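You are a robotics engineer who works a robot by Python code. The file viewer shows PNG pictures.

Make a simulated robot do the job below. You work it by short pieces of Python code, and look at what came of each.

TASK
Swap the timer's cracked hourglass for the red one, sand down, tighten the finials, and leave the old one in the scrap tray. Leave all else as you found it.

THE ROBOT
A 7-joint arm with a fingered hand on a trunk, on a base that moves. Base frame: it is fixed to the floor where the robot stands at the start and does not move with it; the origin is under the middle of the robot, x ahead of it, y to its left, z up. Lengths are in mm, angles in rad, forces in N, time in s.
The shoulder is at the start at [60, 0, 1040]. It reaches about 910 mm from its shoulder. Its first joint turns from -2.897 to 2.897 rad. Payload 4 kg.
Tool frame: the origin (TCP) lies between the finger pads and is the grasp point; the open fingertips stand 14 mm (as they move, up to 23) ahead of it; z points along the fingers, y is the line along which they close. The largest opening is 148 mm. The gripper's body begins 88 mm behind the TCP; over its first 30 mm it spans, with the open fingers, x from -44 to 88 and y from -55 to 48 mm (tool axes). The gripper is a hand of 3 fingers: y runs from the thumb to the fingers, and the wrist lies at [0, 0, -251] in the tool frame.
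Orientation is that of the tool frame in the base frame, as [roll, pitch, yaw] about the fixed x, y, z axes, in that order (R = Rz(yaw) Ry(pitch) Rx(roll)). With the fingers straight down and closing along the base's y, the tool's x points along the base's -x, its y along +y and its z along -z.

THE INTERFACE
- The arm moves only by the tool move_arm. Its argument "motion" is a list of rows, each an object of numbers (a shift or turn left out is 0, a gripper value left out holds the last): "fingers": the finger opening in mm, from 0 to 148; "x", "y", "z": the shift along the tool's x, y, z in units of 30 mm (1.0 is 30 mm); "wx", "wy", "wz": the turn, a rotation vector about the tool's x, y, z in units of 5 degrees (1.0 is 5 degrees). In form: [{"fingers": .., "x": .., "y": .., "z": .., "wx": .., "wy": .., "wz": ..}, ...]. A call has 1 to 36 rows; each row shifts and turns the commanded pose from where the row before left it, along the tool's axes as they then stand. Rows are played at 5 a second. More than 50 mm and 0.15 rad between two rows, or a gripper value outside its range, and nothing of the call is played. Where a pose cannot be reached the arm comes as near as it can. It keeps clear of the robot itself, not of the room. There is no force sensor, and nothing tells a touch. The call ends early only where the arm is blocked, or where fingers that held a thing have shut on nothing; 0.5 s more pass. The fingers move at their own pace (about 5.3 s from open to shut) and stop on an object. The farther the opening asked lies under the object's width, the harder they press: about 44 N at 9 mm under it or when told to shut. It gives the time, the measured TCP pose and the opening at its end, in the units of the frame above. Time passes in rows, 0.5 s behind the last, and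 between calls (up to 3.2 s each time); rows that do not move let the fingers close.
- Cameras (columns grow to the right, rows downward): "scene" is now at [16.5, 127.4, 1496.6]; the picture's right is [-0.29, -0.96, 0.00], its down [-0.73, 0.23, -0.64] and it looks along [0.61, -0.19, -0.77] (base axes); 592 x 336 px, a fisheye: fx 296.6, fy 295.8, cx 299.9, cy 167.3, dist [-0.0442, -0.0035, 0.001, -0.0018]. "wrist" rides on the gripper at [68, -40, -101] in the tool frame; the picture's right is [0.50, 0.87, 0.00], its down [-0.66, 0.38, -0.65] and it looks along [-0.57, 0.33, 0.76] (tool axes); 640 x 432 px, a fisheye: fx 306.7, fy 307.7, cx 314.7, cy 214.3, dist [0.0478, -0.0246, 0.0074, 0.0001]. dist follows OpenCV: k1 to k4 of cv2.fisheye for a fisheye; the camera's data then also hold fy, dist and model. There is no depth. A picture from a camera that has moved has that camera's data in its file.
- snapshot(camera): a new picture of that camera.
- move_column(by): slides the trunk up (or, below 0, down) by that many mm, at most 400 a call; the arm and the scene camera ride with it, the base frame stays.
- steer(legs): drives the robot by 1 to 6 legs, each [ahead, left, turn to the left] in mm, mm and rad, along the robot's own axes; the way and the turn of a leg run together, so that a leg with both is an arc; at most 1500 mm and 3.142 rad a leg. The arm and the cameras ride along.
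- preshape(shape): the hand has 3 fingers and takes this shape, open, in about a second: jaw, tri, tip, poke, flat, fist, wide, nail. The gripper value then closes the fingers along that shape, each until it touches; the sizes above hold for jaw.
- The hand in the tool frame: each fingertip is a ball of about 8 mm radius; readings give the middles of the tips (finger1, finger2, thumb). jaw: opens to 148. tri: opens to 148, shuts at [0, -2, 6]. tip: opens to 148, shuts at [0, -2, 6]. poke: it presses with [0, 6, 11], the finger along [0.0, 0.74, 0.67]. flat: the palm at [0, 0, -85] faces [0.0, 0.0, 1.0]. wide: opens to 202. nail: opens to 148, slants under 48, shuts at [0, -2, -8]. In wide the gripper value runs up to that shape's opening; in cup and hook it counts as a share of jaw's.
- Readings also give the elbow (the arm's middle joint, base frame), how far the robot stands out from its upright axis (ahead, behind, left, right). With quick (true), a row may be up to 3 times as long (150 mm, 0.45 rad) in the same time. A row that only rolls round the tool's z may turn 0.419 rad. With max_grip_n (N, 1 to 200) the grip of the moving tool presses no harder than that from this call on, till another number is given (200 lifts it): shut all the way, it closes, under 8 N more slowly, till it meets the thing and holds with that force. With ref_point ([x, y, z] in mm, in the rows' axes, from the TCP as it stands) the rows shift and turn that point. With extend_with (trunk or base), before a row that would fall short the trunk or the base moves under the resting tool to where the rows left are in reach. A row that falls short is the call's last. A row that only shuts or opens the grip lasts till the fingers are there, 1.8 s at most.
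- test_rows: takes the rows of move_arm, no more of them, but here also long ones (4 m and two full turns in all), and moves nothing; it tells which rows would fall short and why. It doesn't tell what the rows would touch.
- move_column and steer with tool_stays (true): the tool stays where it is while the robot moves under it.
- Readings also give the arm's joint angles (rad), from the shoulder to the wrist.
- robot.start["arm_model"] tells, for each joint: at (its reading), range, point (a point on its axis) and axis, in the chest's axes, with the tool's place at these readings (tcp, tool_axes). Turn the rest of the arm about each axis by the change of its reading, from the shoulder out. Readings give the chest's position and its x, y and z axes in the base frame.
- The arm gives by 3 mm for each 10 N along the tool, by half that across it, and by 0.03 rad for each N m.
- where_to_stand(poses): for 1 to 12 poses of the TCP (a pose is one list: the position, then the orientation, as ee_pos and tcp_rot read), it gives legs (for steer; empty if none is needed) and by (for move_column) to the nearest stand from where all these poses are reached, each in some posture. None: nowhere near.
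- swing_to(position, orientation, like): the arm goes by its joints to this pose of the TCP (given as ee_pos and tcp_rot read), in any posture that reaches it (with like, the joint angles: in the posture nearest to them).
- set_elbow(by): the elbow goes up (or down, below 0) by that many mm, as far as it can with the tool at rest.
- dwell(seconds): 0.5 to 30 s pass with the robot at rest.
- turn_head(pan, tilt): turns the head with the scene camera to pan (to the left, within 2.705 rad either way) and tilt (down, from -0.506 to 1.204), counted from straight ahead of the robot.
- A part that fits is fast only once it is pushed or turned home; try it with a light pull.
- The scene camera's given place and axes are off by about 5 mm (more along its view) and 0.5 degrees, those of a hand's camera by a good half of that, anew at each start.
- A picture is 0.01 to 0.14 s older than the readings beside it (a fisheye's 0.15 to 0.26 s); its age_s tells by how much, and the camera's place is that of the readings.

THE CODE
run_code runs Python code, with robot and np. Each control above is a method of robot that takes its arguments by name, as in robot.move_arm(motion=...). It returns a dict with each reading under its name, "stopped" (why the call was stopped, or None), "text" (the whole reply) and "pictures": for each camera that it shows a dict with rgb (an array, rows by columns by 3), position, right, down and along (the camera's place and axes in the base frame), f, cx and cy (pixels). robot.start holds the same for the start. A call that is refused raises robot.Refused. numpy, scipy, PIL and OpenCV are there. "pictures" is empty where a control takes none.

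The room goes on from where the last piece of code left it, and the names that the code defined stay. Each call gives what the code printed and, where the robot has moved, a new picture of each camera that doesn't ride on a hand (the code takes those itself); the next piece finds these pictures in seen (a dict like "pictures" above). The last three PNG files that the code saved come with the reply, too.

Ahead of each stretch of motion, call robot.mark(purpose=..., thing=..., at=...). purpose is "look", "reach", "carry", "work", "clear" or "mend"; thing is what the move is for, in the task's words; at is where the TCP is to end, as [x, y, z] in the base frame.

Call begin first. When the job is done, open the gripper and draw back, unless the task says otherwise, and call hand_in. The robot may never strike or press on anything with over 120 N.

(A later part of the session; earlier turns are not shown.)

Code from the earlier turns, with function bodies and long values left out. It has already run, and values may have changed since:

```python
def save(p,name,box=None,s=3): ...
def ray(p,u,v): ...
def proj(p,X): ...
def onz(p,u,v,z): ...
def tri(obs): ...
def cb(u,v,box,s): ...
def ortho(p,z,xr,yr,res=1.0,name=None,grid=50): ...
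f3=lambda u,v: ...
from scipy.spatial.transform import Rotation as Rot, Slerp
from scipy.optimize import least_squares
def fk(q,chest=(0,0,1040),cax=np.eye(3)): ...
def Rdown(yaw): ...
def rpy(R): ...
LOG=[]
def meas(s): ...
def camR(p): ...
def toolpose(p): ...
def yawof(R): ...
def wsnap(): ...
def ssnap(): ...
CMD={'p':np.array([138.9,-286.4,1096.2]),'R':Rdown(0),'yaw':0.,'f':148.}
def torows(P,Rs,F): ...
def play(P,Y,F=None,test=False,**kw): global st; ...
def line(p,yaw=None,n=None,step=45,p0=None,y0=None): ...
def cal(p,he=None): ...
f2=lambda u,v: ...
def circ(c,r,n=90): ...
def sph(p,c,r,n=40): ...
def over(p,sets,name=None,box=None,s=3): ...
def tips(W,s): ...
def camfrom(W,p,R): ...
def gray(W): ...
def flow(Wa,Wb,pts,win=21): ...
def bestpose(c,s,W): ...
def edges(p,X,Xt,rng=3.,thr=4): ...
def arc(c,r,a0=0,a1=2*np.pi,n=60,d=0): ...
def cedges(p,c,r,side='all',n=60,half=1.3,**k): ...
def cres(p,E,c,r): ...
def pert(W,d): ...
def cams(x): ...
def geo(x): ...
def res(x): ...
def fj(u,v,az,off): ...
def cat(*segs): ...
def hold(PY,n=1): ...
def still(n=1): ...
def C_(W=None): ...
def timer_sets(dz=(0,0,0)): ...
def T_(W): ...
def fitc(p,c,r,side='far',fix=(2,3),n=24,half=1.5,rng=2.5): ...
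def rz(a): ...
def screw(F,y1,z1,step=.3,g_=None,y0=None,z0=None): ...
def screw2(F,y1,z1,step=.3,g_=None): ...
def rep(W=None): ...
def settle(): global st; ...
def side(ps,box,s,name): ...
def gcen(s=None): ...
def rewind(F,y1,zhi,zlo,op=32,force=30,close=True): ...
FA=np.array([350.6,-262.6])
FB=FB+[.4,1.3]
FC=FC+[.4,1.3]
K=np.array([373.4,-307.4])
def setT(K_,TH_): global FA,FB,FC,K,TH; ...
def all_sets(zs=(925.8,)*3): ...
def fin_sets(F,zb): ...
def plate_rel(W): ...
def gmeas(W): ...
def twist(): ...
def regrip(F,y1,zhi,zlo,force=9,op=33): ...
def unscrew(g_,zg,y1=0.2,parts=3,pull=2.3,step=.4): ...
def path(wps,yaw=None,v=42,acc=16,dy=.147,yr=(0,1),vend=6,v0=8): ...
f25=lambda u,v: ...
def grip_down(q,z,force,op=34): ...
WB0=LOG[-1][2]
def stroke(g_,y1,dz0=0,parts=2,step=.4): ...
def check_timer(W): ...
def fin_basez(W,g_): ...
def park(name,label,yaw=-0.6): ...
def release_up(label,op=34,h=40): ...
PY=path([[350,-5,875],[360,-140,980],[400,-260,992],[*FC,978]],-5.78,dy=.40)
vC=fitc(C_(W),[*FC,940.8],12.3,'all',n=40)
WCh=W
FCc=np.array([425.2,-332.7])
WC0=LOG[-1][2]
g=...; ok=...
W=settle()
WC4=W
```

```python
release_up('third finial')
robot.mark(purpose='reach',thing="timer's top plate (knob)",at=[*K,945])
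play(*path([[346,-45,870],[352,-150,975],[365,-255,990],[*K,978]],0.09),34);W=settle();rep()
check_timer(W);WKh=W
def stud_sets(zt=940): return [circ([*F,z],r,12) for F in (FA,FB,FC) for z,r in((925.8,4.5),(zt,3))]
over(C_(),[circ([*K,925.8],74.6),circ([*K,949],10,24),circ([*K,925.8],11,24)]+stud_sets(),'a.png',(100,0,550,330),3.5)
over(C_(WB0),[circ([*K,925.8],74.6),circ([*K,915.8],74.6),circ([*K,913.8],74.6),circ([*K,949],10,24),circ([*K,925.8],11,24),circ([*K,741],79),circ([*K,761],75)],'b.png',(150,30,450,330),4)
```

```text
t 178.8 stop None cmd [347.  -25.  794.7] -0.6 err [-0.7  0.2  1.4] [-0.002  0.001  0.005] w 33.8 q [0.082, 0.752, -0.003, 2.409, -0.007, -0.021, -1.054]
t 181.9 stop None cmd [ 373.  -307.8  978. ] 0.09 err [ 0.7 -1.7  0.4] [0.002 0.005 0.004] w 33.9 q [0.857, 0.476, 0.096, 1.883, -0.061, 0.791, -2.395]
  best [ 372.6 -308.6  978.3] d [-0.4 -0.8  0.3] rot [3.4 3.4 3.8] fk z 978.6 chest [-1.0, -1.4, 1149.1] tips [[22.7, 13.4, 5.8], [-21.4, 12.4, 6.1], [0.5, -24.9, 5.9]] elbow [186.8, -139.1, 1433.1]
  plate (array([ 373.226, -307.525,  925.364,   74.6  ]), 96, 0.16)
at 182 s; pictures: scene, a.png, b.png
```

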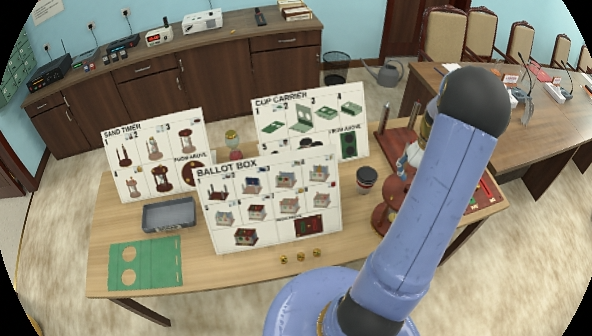

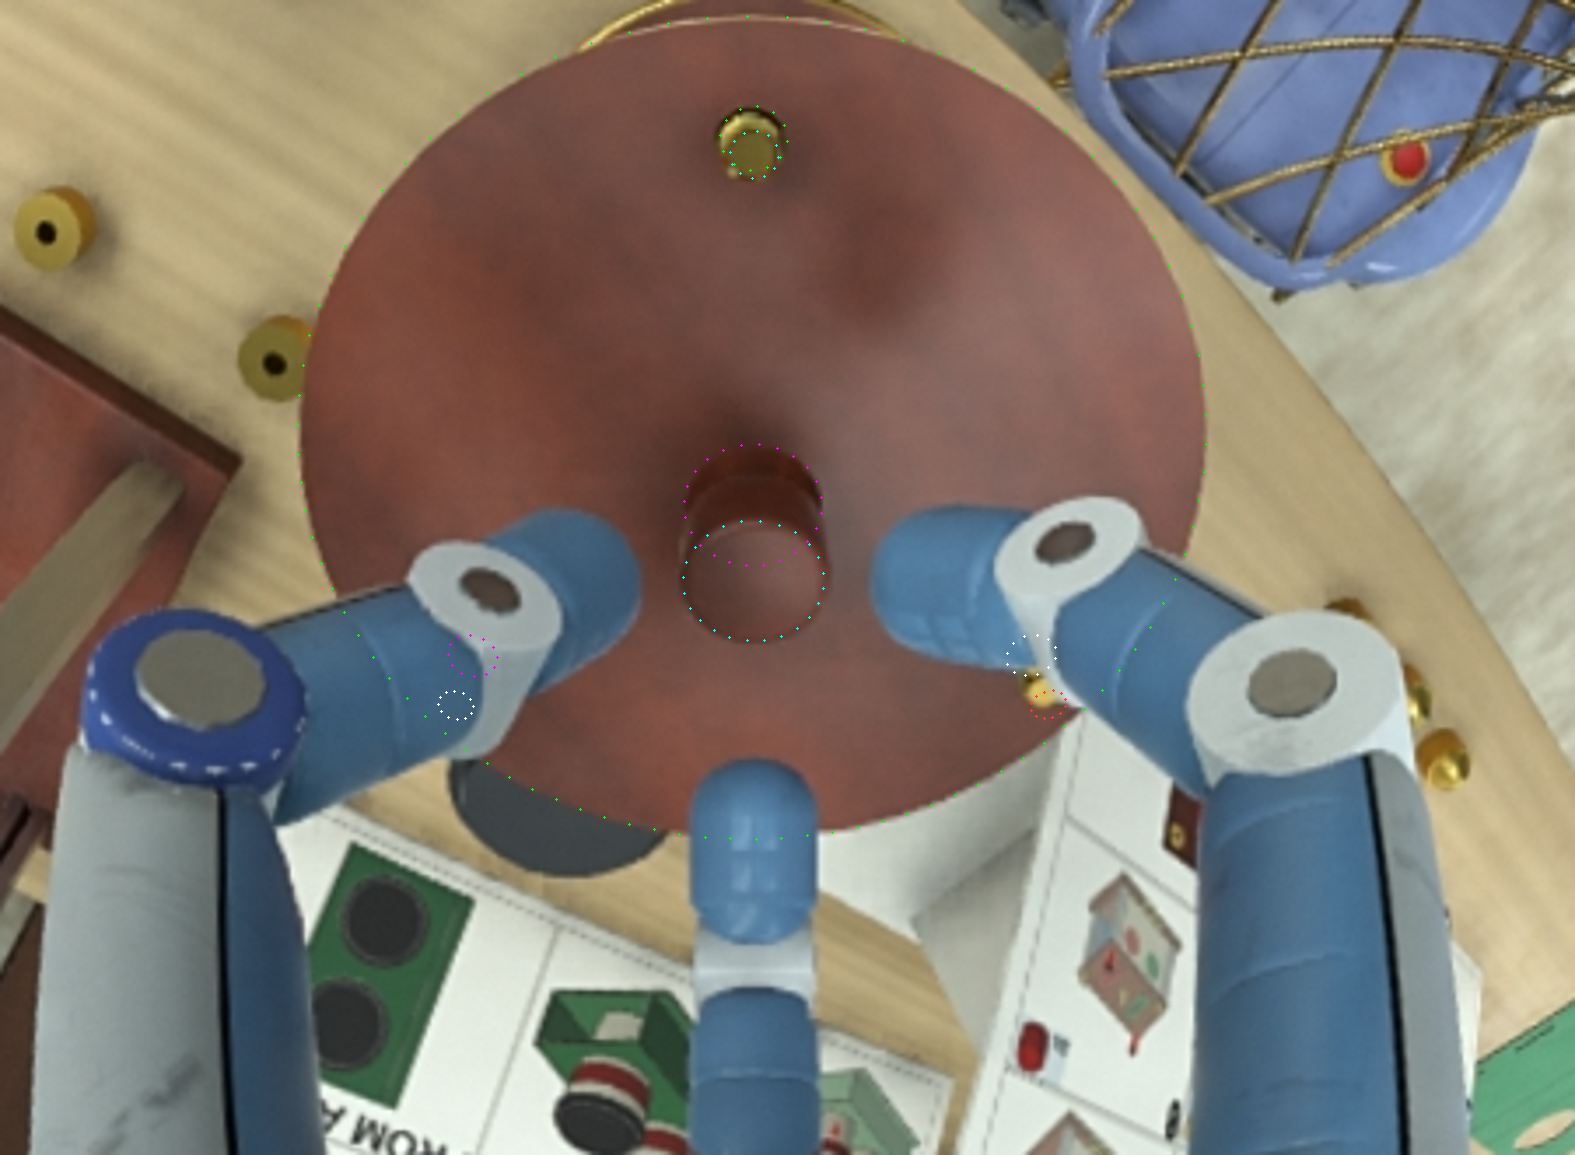

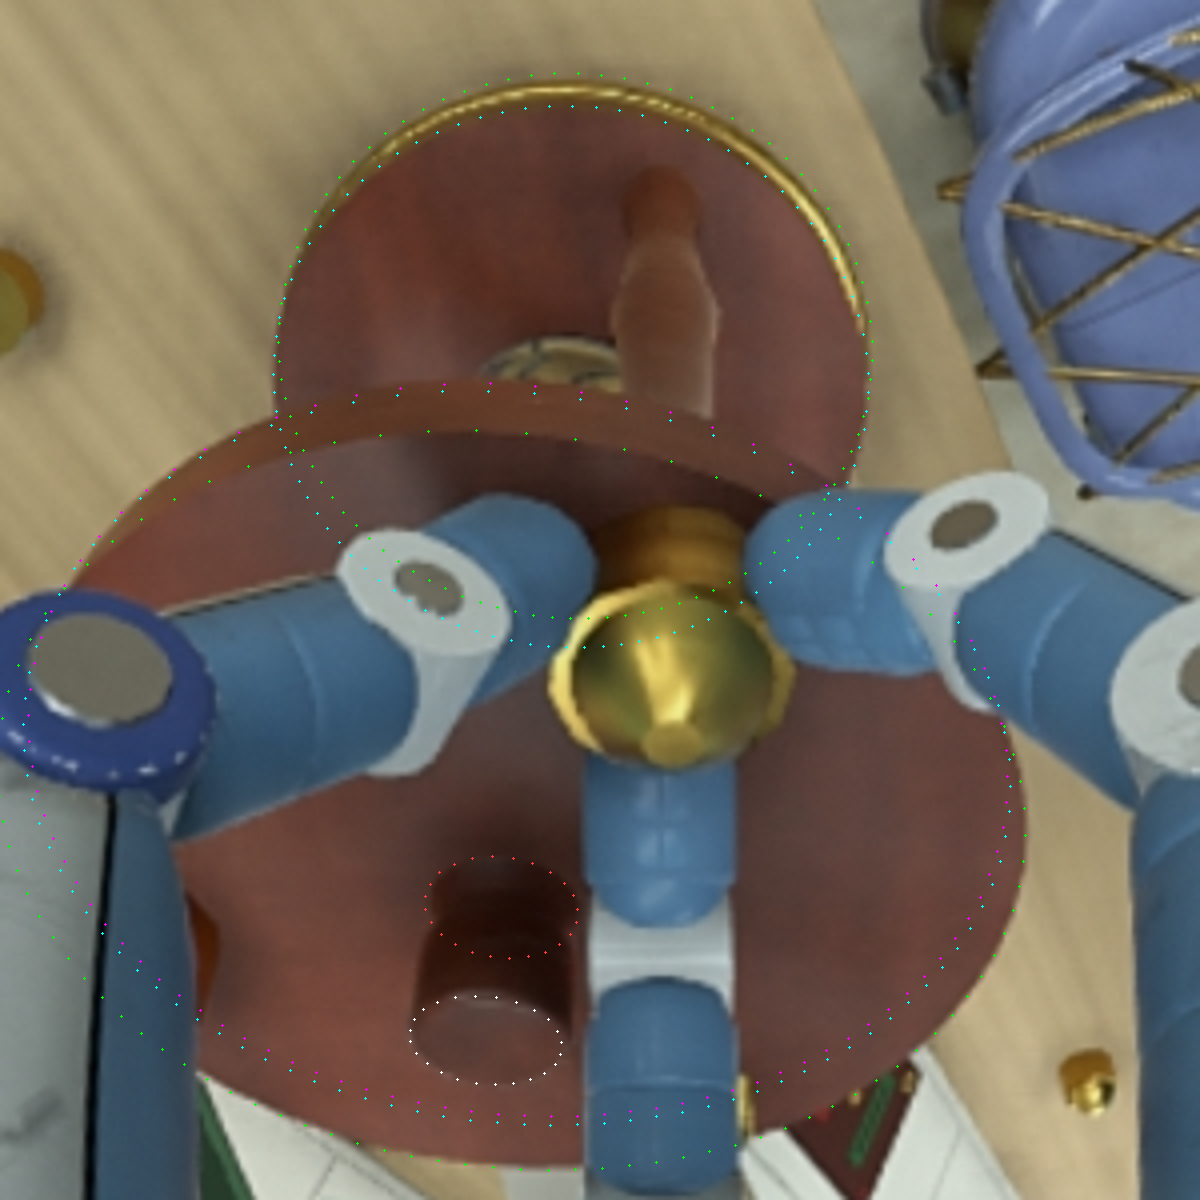

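```python
Kc=np.array([373.3,-307.2])
grip_down(Kc,947.3,13);WK0=LOG[-1][2];print(plate_rel(WK0),gcen())
PLP=np.array([323.,-145])
robot.mark(purpose='carry',thing="timer's top plate",at=[*PLP,775])
y=CMD['yaw']
play([[*Kc,949.5],[*Kc,952.5]],[y]*2);W=settle();rep();print(plate_rel(W),twist())
side([WK0,W],(100,0,530,330),2,'a.png')
```

```text
t 184.6 stop None cmd [ 373.3 -307.2  947.3] 0.09 err [ 0.3 -1.3  0.9] [0.003 0.001 0.003] w 17.8 q [0.852, 0.534, 0.093, 1.906, -0.072, 0.709, -2.382]
  best [ 372.8 -307.4  948. ] d [-0.5 -0.2  0.7] rot [3.2 2.2 3.9] fk z 948.0 chest [-0.9, -1.4, 1149.1] tips [[12.4, 8.8, 7.0], [-14.1, 8.1, 6.1], [0.1, -17.1, 5.6]] elbow [195.7, -151.5, 1419.6]
  g [-0.88  0.9 ] img [-1.08  0.79] tips [ 0.6 -0.9] w 17.8
(array([  0.554,  -0.737, -22.029,  74.6  ]), 91, 0.25) [ 0.603 -0.895]
t 186.0 stop None cmd [ 373.3 -307.2  952.5] 0.09 err [ 0.1 -1.5  0.1] [0.002 0.002 0.004] w 17.8 q [0.852, 0.525, 0.093, 1.902, -0.07, 0.721, -2.382]
  best [ 372.8 -307.7  952.7] d [-0.5 -0.5  0.2] rot [3.2 3.  3. ] fk z 952.9 chest [-0.9, -1.4, 1149.1] tips [[13.7, 8.0, 6.5], [-14.1, 8.1, 6.1], [0.1, -17.1, 5.6]] elbow [194.0, -148.1, 1423.0]
(array([ -0.233,  -0.737, -22.206,  74.6  ]), 86, 0.18) [ 2. -2.  1.]
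at 186 s; pictures: scene, a.png
```

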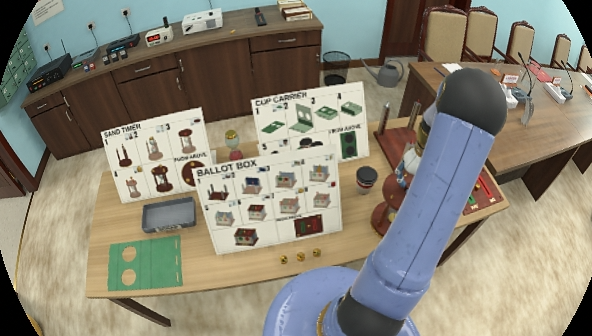

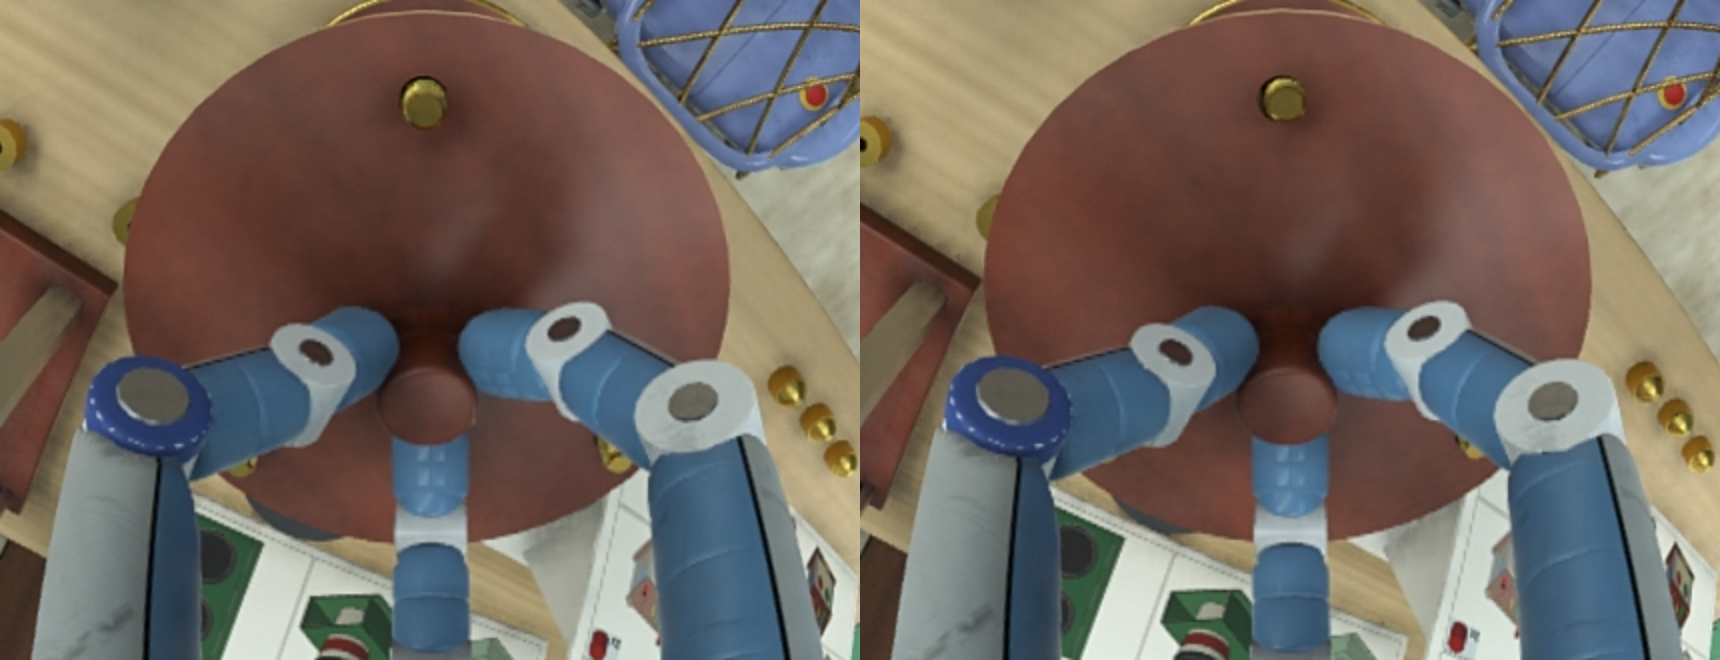

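```python
play([[*Kc,z] for z in (959,967,976,988,996)],[y]*5);W=settle();rep();WK2=W
def plate_in_hand(W,z=-22): return fitc(T_(W),[0,0,z],74.6,'far',n=140,fix=(3,),half=2.4,rng=5)
print(plate_in_hand(W),twist())
save(W,'a.png',(100,0,530,330),3);save(ssnap(),'b.png',(330,150,450,260),8)
```

```text
t 187.9 stop stopped in row 5: the held thing left the tool; the commanded pose is now the measured one cmd [ 373.3 -307.2  996. ] 0.09 err [-0.8  2.5  0.1] [0.002 0.001 0.003] w 3.0 q [0.859, 0.436, 0.105, 1.878, -0.059, 0.834, -2.388]
  best [ 372.6 -305.2  997.5] d [-0.7  2.   1.5] rot [2.8 1.9 3.3] fk z 998.1 chest [-1.0, -1.3, 1149.1] tips [[6.0, 3.3, 7.1], [-6.1, 3.4, 6.4], [-0.1, -7.7, 6.3]] elbow [176.2, -130.2, 1439.0]
(array([ -0.337,   1.511, -20.037,  74.6  ]), 42, 0.66) [ 2. -3. -0.]
at 188 s; pictures: scene, a.png, b.png
```

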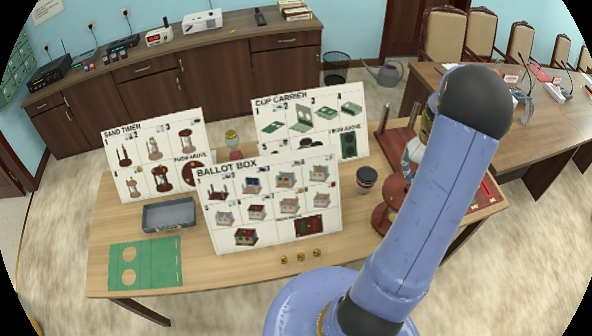

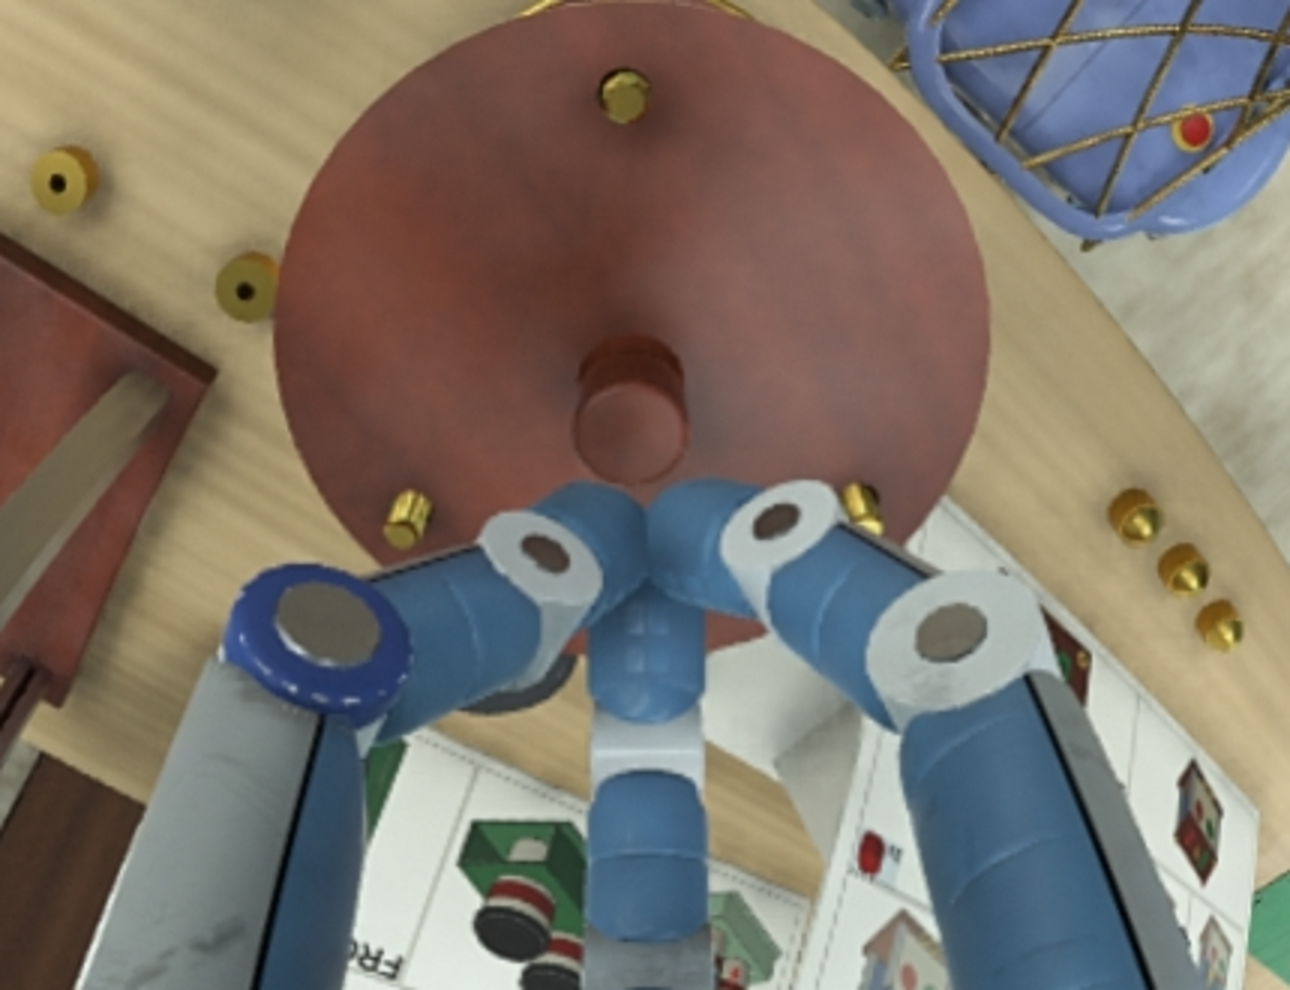

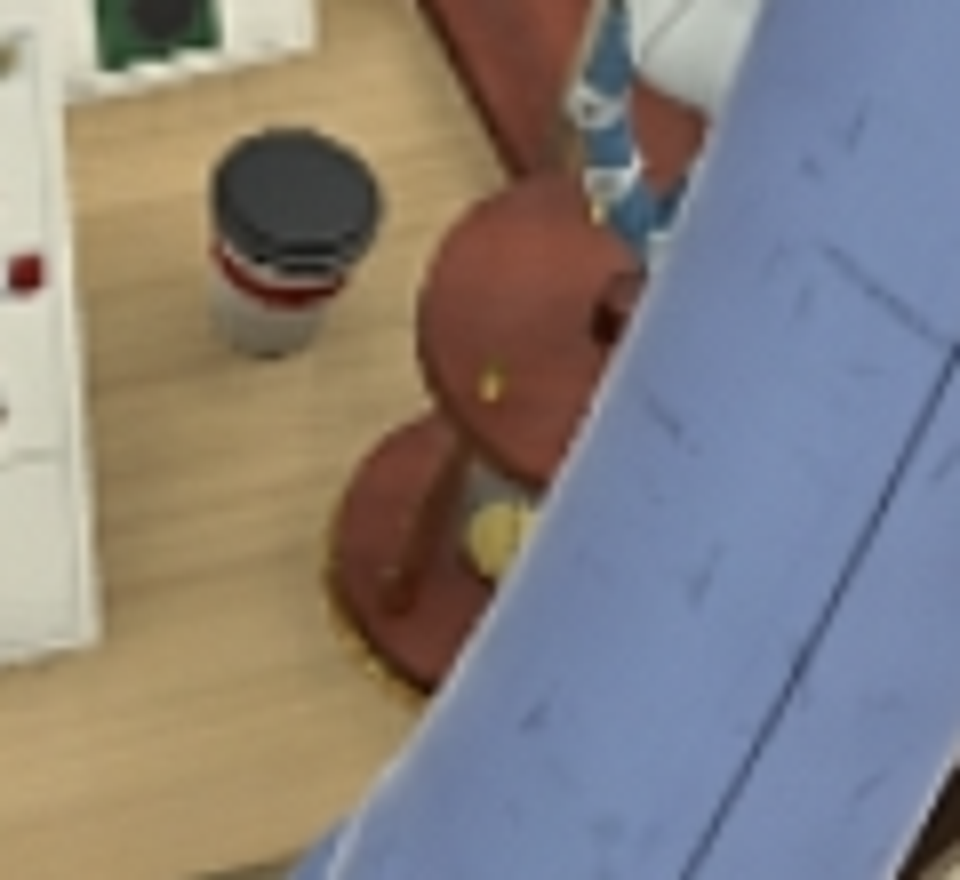

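```python
p,R=bestpose(*LOG[-1]);CMD.update(p=p+[0,-.3,-.4],R=R,yaw=yawof(R))
Cw=C_()
print(fitc(Cw,[*K,925.8],74.6,'far',n=140,fix=(3,),half=2.4,rng=5))
over(Cw,[circ([*K,925.8],74.6),circ([*K,949],10,24),circ([*K,925.8],11,24)]+stud_sets(937.5),'a.png',(180,0,450,230),6)
side([WK0,LOG[-3][2],WK2],(290,10,335,80),13,'b.png')
for W_ in (WCh,WC4): pass
print('stud B top',tri([(C_(WCh),*cb(1165,177,(150,0),3.5)),(C_(WC4),*cb(1101,264,(150,0),3)),(C_(WKh),*cb(750,152,(100,0),3.5)),(Cw,*cb(624,99,(100,0),3))]))
print('stud A top',onz(C_(WKh),*cb(1043,692,(100,0),3.5),937),FA,'C',onz(Cw,*cb(401,533,(100,0),3),937),FC)
```

```text
(array([ 373.248, -307.738,  925.634,   74.6  ]), 106, 0.13)
stud B top (array([ 326.404, -341.463,  936.824]), [0.5, 0.7, 0.0, 0.4])
stud A top [ 367.573 -250.8    937.   ] [ 367.671 -250.347] C [ 425.139 -331.41   937.   ] [ 425.42  -331.912]
at 188 s; pictures: a.png, b.png
```

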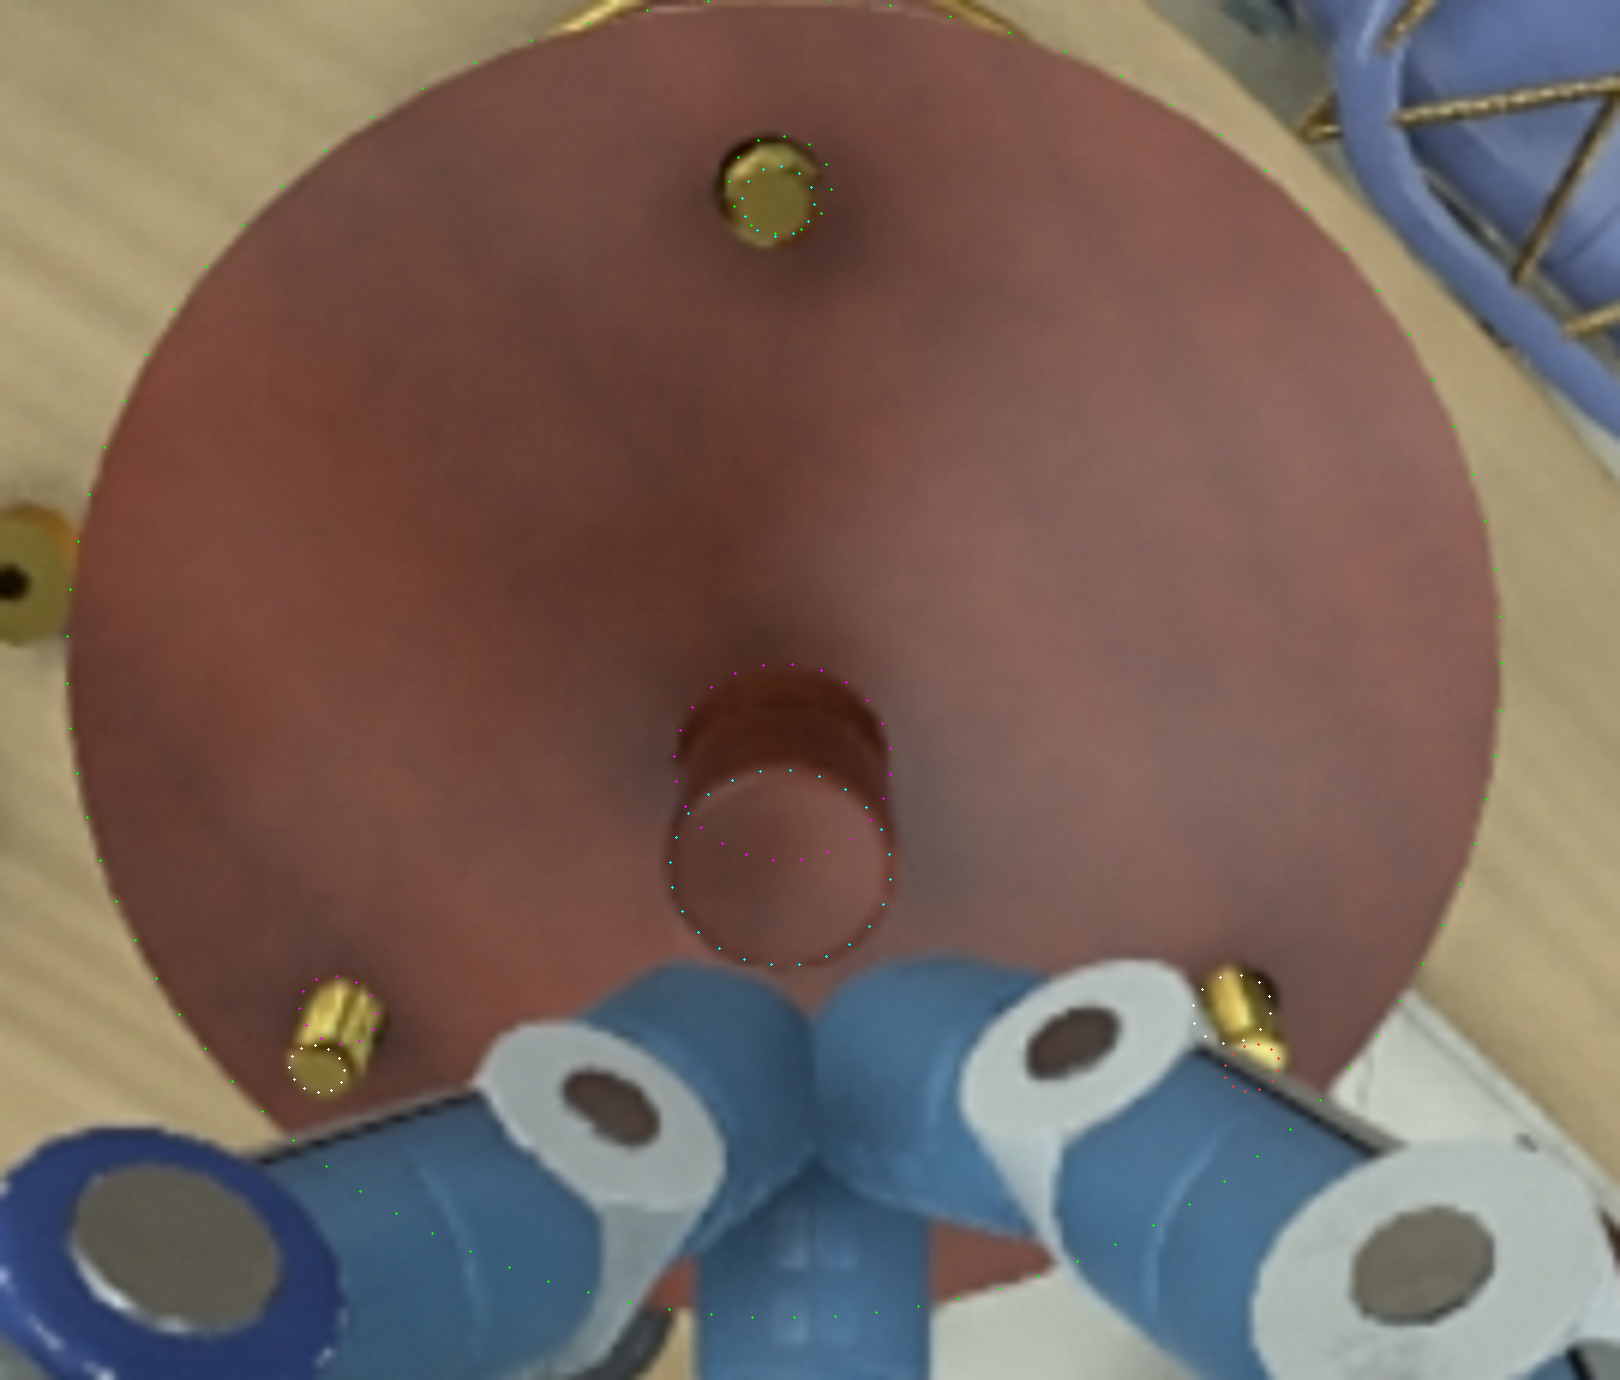

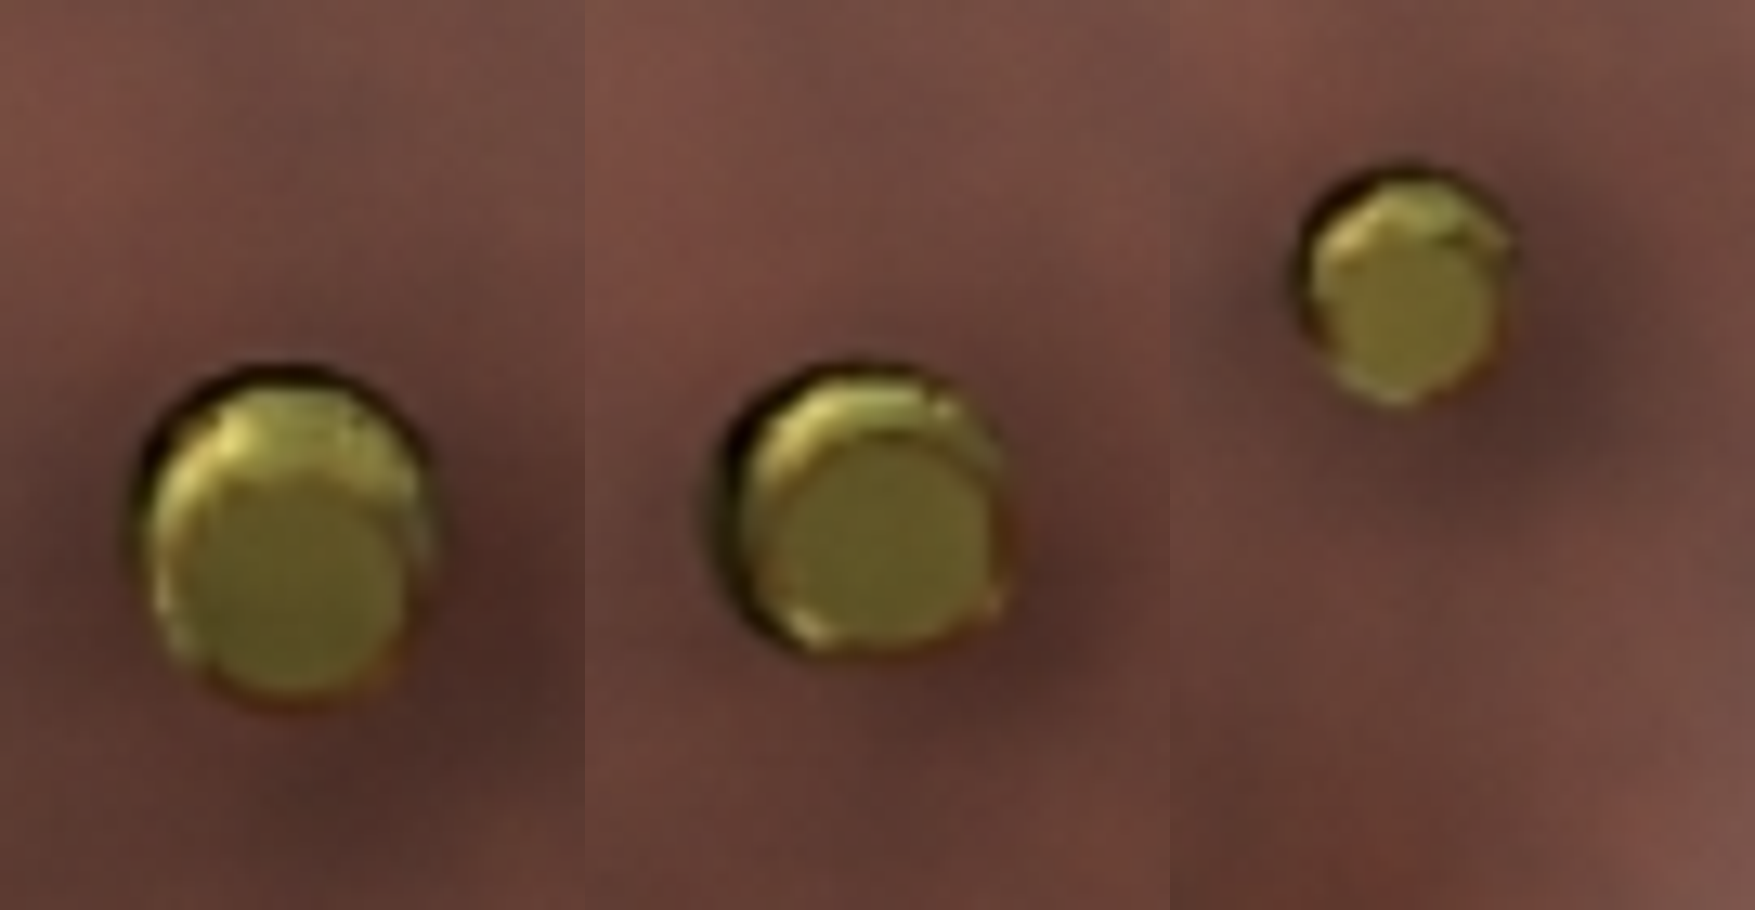

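```python
robot.mark(purpose='mend',thing="timer's top plate (grip anew)",at=[*K,942.5])
Kc=np.array([373.2,-307.6]);y=0.09
play([[*Kc,z] for z in (995,990,982,970,957,947,943.5,942.5)],[y]*8,32);W=settle();rep()
print(plate_in_hand(W,-17))
over(T_(W),[circ([0,0,-17],74.6),circ([0,0,6.3],10,24)],'a.png',(130,0,500,300),4)
```

```text
t 190.4 stop None cmd [ 373.2 -307.6  942.5] 0.09 err [-0.3  0.8 -1. ] [0.003 0.004 0.004] w 31.6 q [0.853, 0.546, 0.096, 1.906, -0.077, 0.696, -2.375]
  best [ 373.4 -307.4  942.8] d [0.2 0.2 0.3] rot [2.  2.  3.3] fk z 943.2 chest [-0.9, -1.3, 1149.1] tips [[20.9, 12.6, 5.8], [-20.0, 11.6, 6.5], [-0.7, -23.1, 5.9]] elbow [198.4, -152.7, 1416.3]
(array([  0.166,  -0.6  , -17.061,  74.6  ]), 109, 0.28)
at 191 s; pictures: scene, a.png
```

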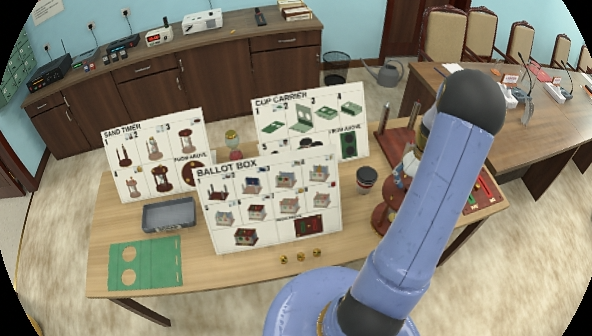

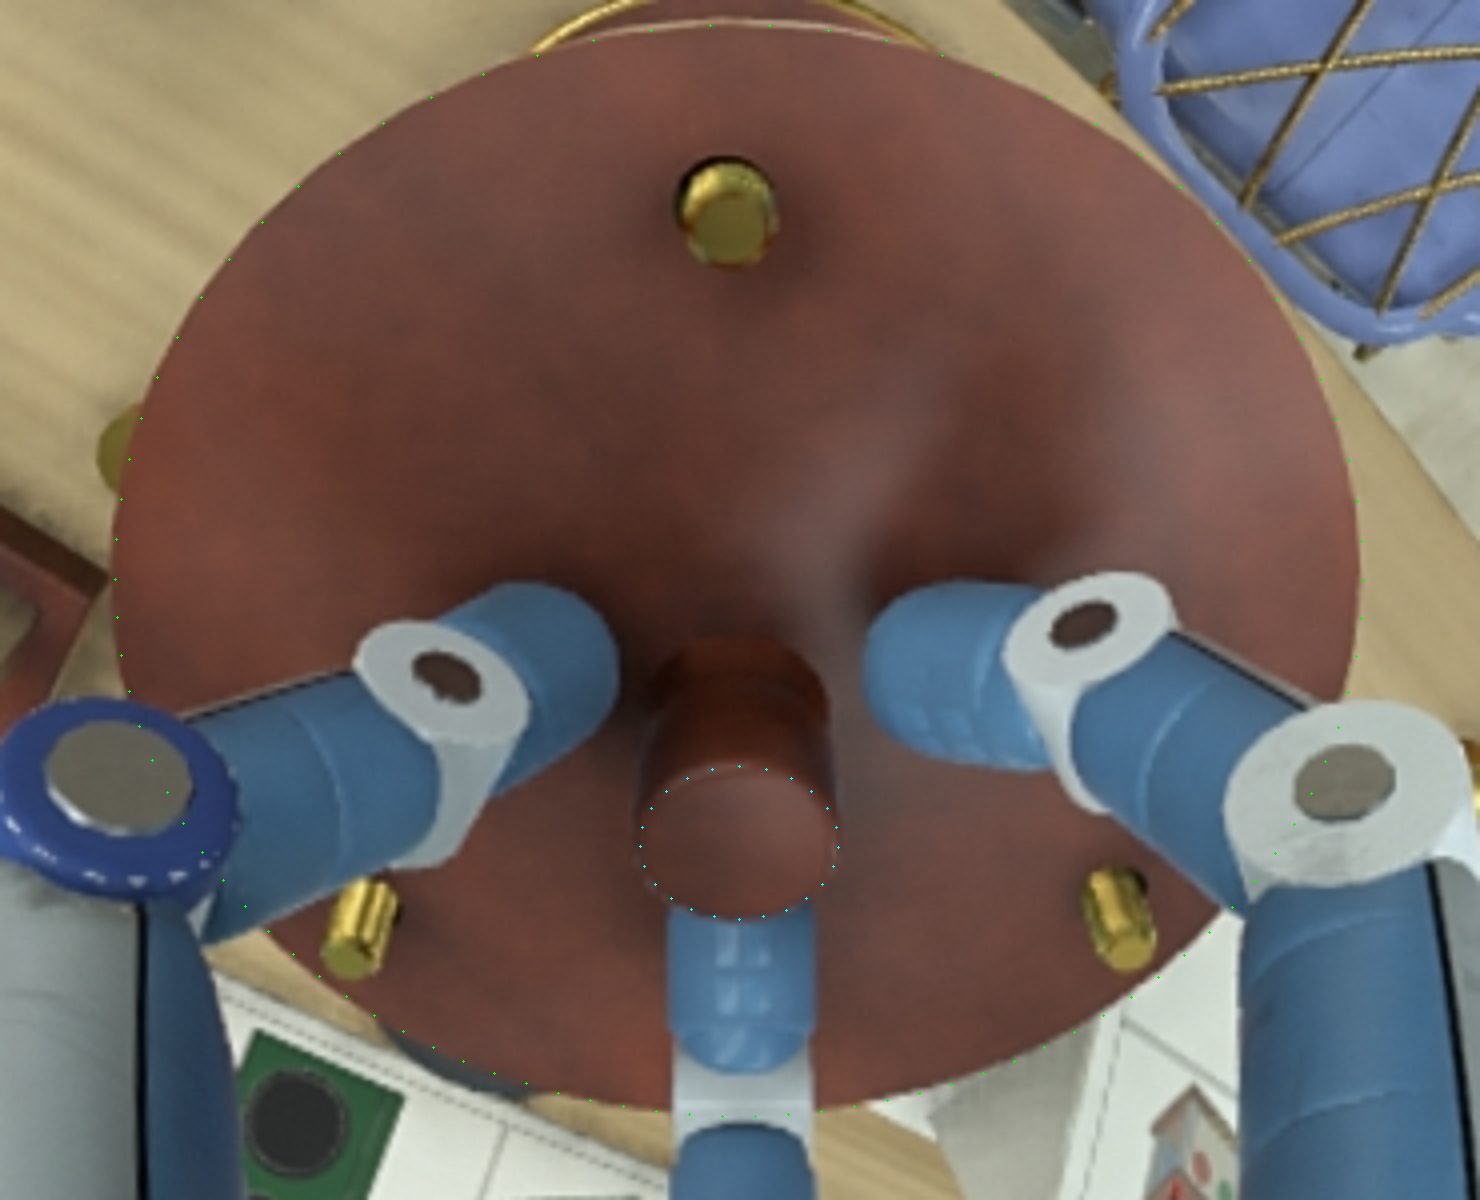

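```python
def tilted(p,c,ab):
    # camera expressed in the frame of a disc centred at c, tilted by rotvec ab
    R=Rot.from_rotvec([ab[0],ab[1],0]).as_matrix().T;q=dict(p)
    q.update(position=R@(p['position']-c),right=R@p['right'],down=R@p['down'],along=R@p['along']);return q
def disc(p,c,r=74.6,mask=None):
    v=np.r_[c,0,0].astype(float)
    for it in range(3):
        E=cedges(tilted(p,v[:3],v[3:]),[0,0,0],r,'far',n=220,half=2.55,rng=5 if it==0 else 1.5)
        if mask: E=E[[mask(*e) for e in E]]
        s=least_squares(lambda a:cres(tilted(p,a[:3],a[3:]),E,[0,0,0],r),v,loss='cauchy',f_scale=.4,x_scale=[1,1,1,.01,.01]);v=s.x
    return v[:3].round(2),(1000*v[3:]).round(1),len(E),round(float(np.median(abs(s.fun))),2)
Wk=[W];print(disc(T_(W),[0,0,-17]))
play(*still(2),0,max_grip_n=18);W=settle();rep();print(twist(),disc(T_(W),[0,0,-17]));Wk.append(W)
robot.mark(purpose='carry',thing="timer's top plate",at=[*PLP,771])
play([[*Kc,z] for z in (944,946,948,950)],[y]*4);W=settle();rep();print(twist(),disc(T_(W),[0,0,-17]));Wk.append(W)
side(Wk,(285,20,340,80),10,'a.png');save(W,'b.png',(130,0,500,300),4)
```

```text
(array([  0.17,  -0.25, -16.93]), array([-9.6, -1. ]), 177, 0.12)
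t 192.5 stop None cmd [ 373.2 -307.6  942.5] 0.09 err [-0.2  0.6 -1.3] [0.003 0.005 0.004] w 18.2 q [0.853, 0.546, 0.096, 1.906, -0.077, 0.696, -2.375]
  best [ 373.3 -307.3  942.4] d [ 0.1  0.3 -0.1] rot [2.5 2.5 3.3] fk z 942.8 chest [-0.9, -1.4, 1149.1] tips [[12.7, 7.6, 6.4], [-12.6, 7.9, 4.3], [-0.2, -16.2, 4.9]] elbow [198.4, -152.7, 1416.3]
[ 4. -5. -1.] (array([  0.24,   0.18, -15.95]), array([-6. , -9.6]), 160, 0.12)
t 194.3 stop None cmd [ 373.2 -307.6  950. ] 0.09 err [ 1.3  0.6 -0.9] [-0.     0.003  0.004] w 18.2 q [0.855, 0.527, 0.099, 1.908, -0.075, 0.714, -2.375]
  best [ 373.4 -306.5  950.6] d [0.2 1.1 0.6] rot [2.9 2.8 3.8] fk z 951.2 chest [-0.9, -1.4, 1149.1] tips [[13.4, 7.8, 4.8], [-13.5, 7.1, 4.2], [-0.2, -16.2, 4.9]] elbow [192.1, -149.7, 1421.7]
[ 2.  1. -1.] (array([  0.23,   0.02, -15.94]), array([-4.1, -7.7]), 160, 0.12)
at 195 s; pictures: scene, a.png, b.png
```

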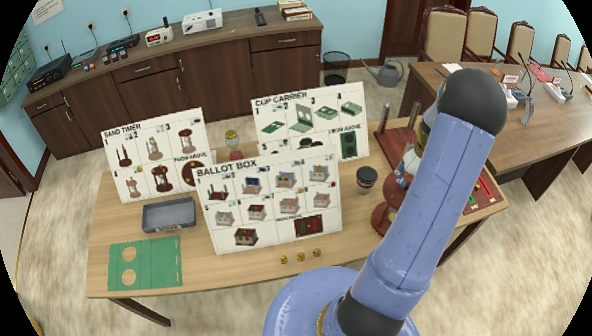

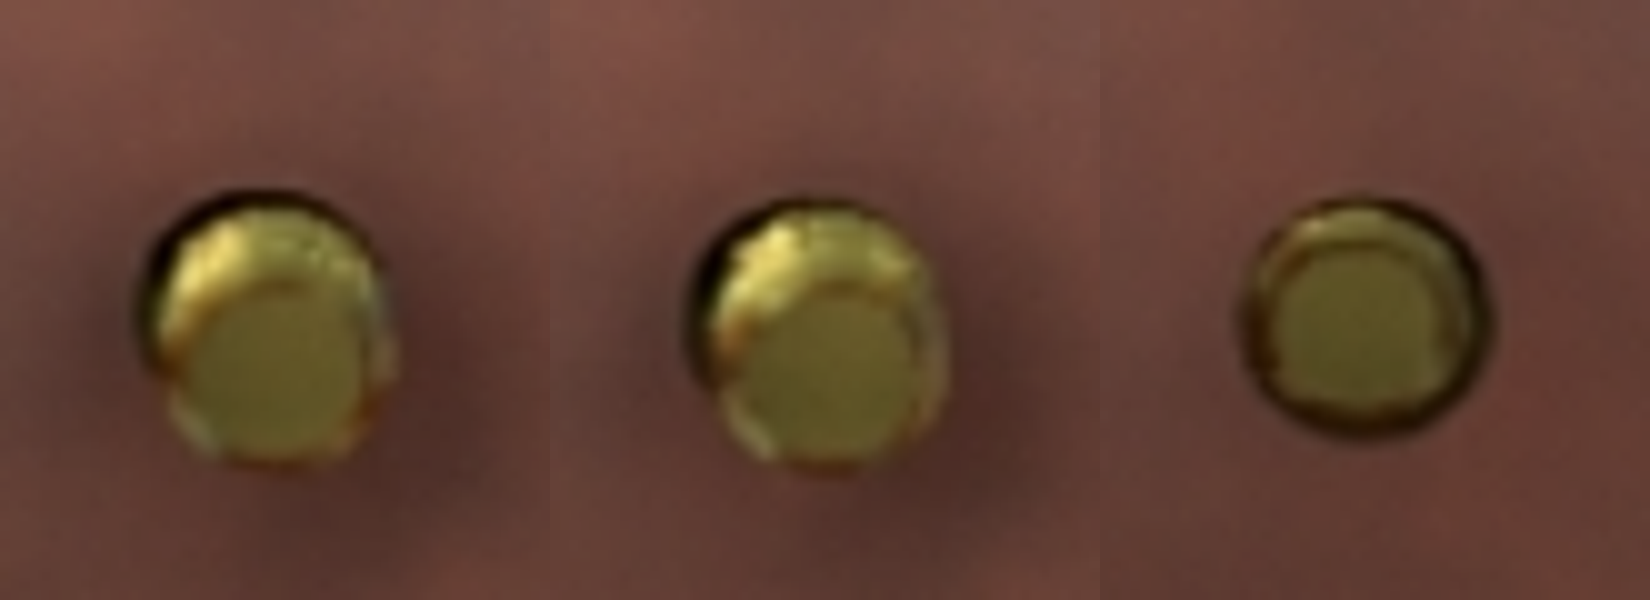

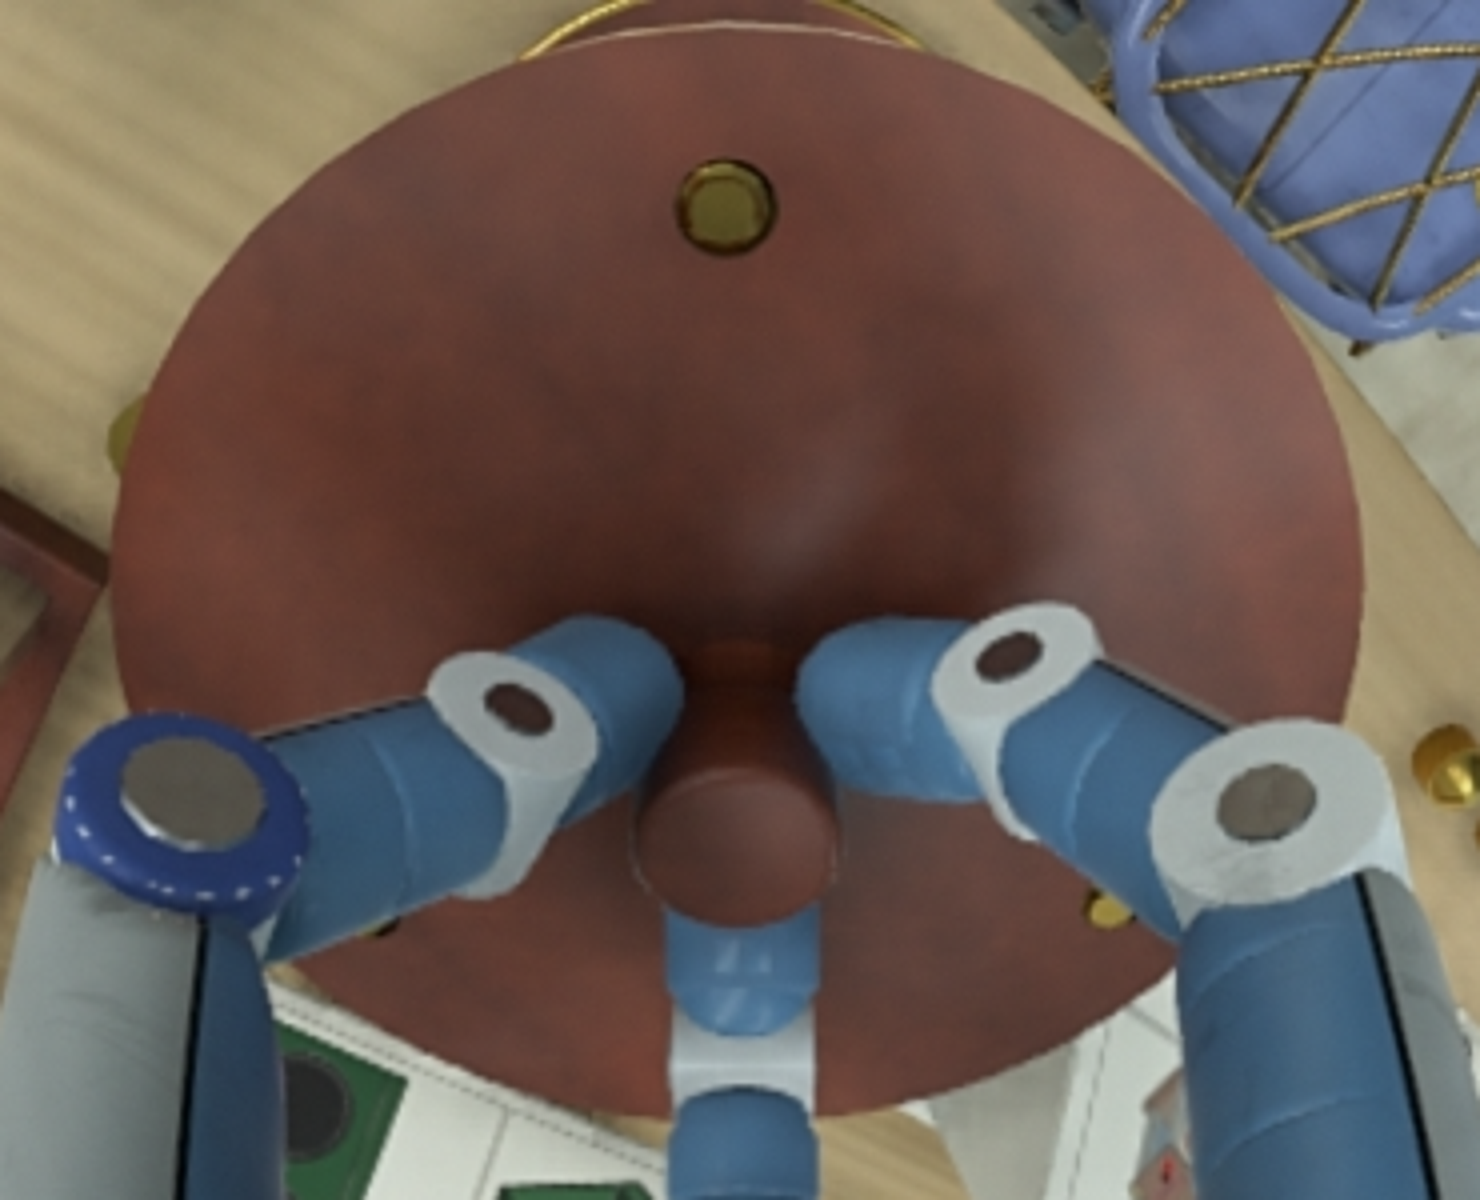

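```python
Kc=Kc+[0,-.4];Wk=[]
for zs in ((952,954,956,958),(960,962,964,966,968)):
    play([[*Kc,z] for z in zs],[y]*len(zs));W=settle();d=rep();dd=disc(T_(W),[0,0,-16]);print(twist(),dd);Wk.append(W)
    if d[2]<-1.2 or abs(dd[1]).max()>25 or dd[0][2]<-17.5: print('binding');break
side(Wk,(285,20,340,80),10,'a.png');save(W,'b.png',(130,0,500,300),4)
```

```text
t 195.8 stop None cmd [ 373.2 -308.   958. ] 0.09 err [-0.3  0.3  0.8] [0.004 0.004 0.003] w 18.2 q [0.859, 0.513, 0.101, 1.899, -0.073, 0.737, -2.381]
  best [ 372.8 -307.6  958.7] d [-0.4  0.4  0.7] rot [3.2 3.1 3.4] fk z 959.0 chest [-0.9, -1.4, 1149.1] tips [[13.4, 7.8, 4.8], [-13.5, 7.1, 4.2], [-0.2, -16.2, 4.9]] elbow [190.7, -148.9, 1424.6]
[ 2.  1. -1.] (array([  0.25,   0.01, -15.92]), array([-1.9, -6.8]), 161, 0.12)
t 197.7 stop None cmd [ 373.2 -308.   968. ] 0.09 err [1.  0.5 0.6] [0.003 0.001 0.003] w 18.2 q [0.86, 0.494, 0.105, 1.892, -0.072, 0.763, -2.381]
  best [ 373.6 -307.4  969. ] d [0.4 0.6 1. ] rot [2.7 2.4 4.3] fk z 969.1 chest [-0.9, -1.4, 1149.1] tips [[13.6, 6.5, 5.1], [-13.2, 8.0, 5.1], [-0.2, -16.2, 4.9]] elbow [187.1, -143.4, 1428.1]
[-3. -4.  0.] (array([  0.12,  -0.15, -15.96]), array([ 1.3, -5.9]), 170, 0.1)
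at 198 s; pictures: scene, a.png, b.png
```

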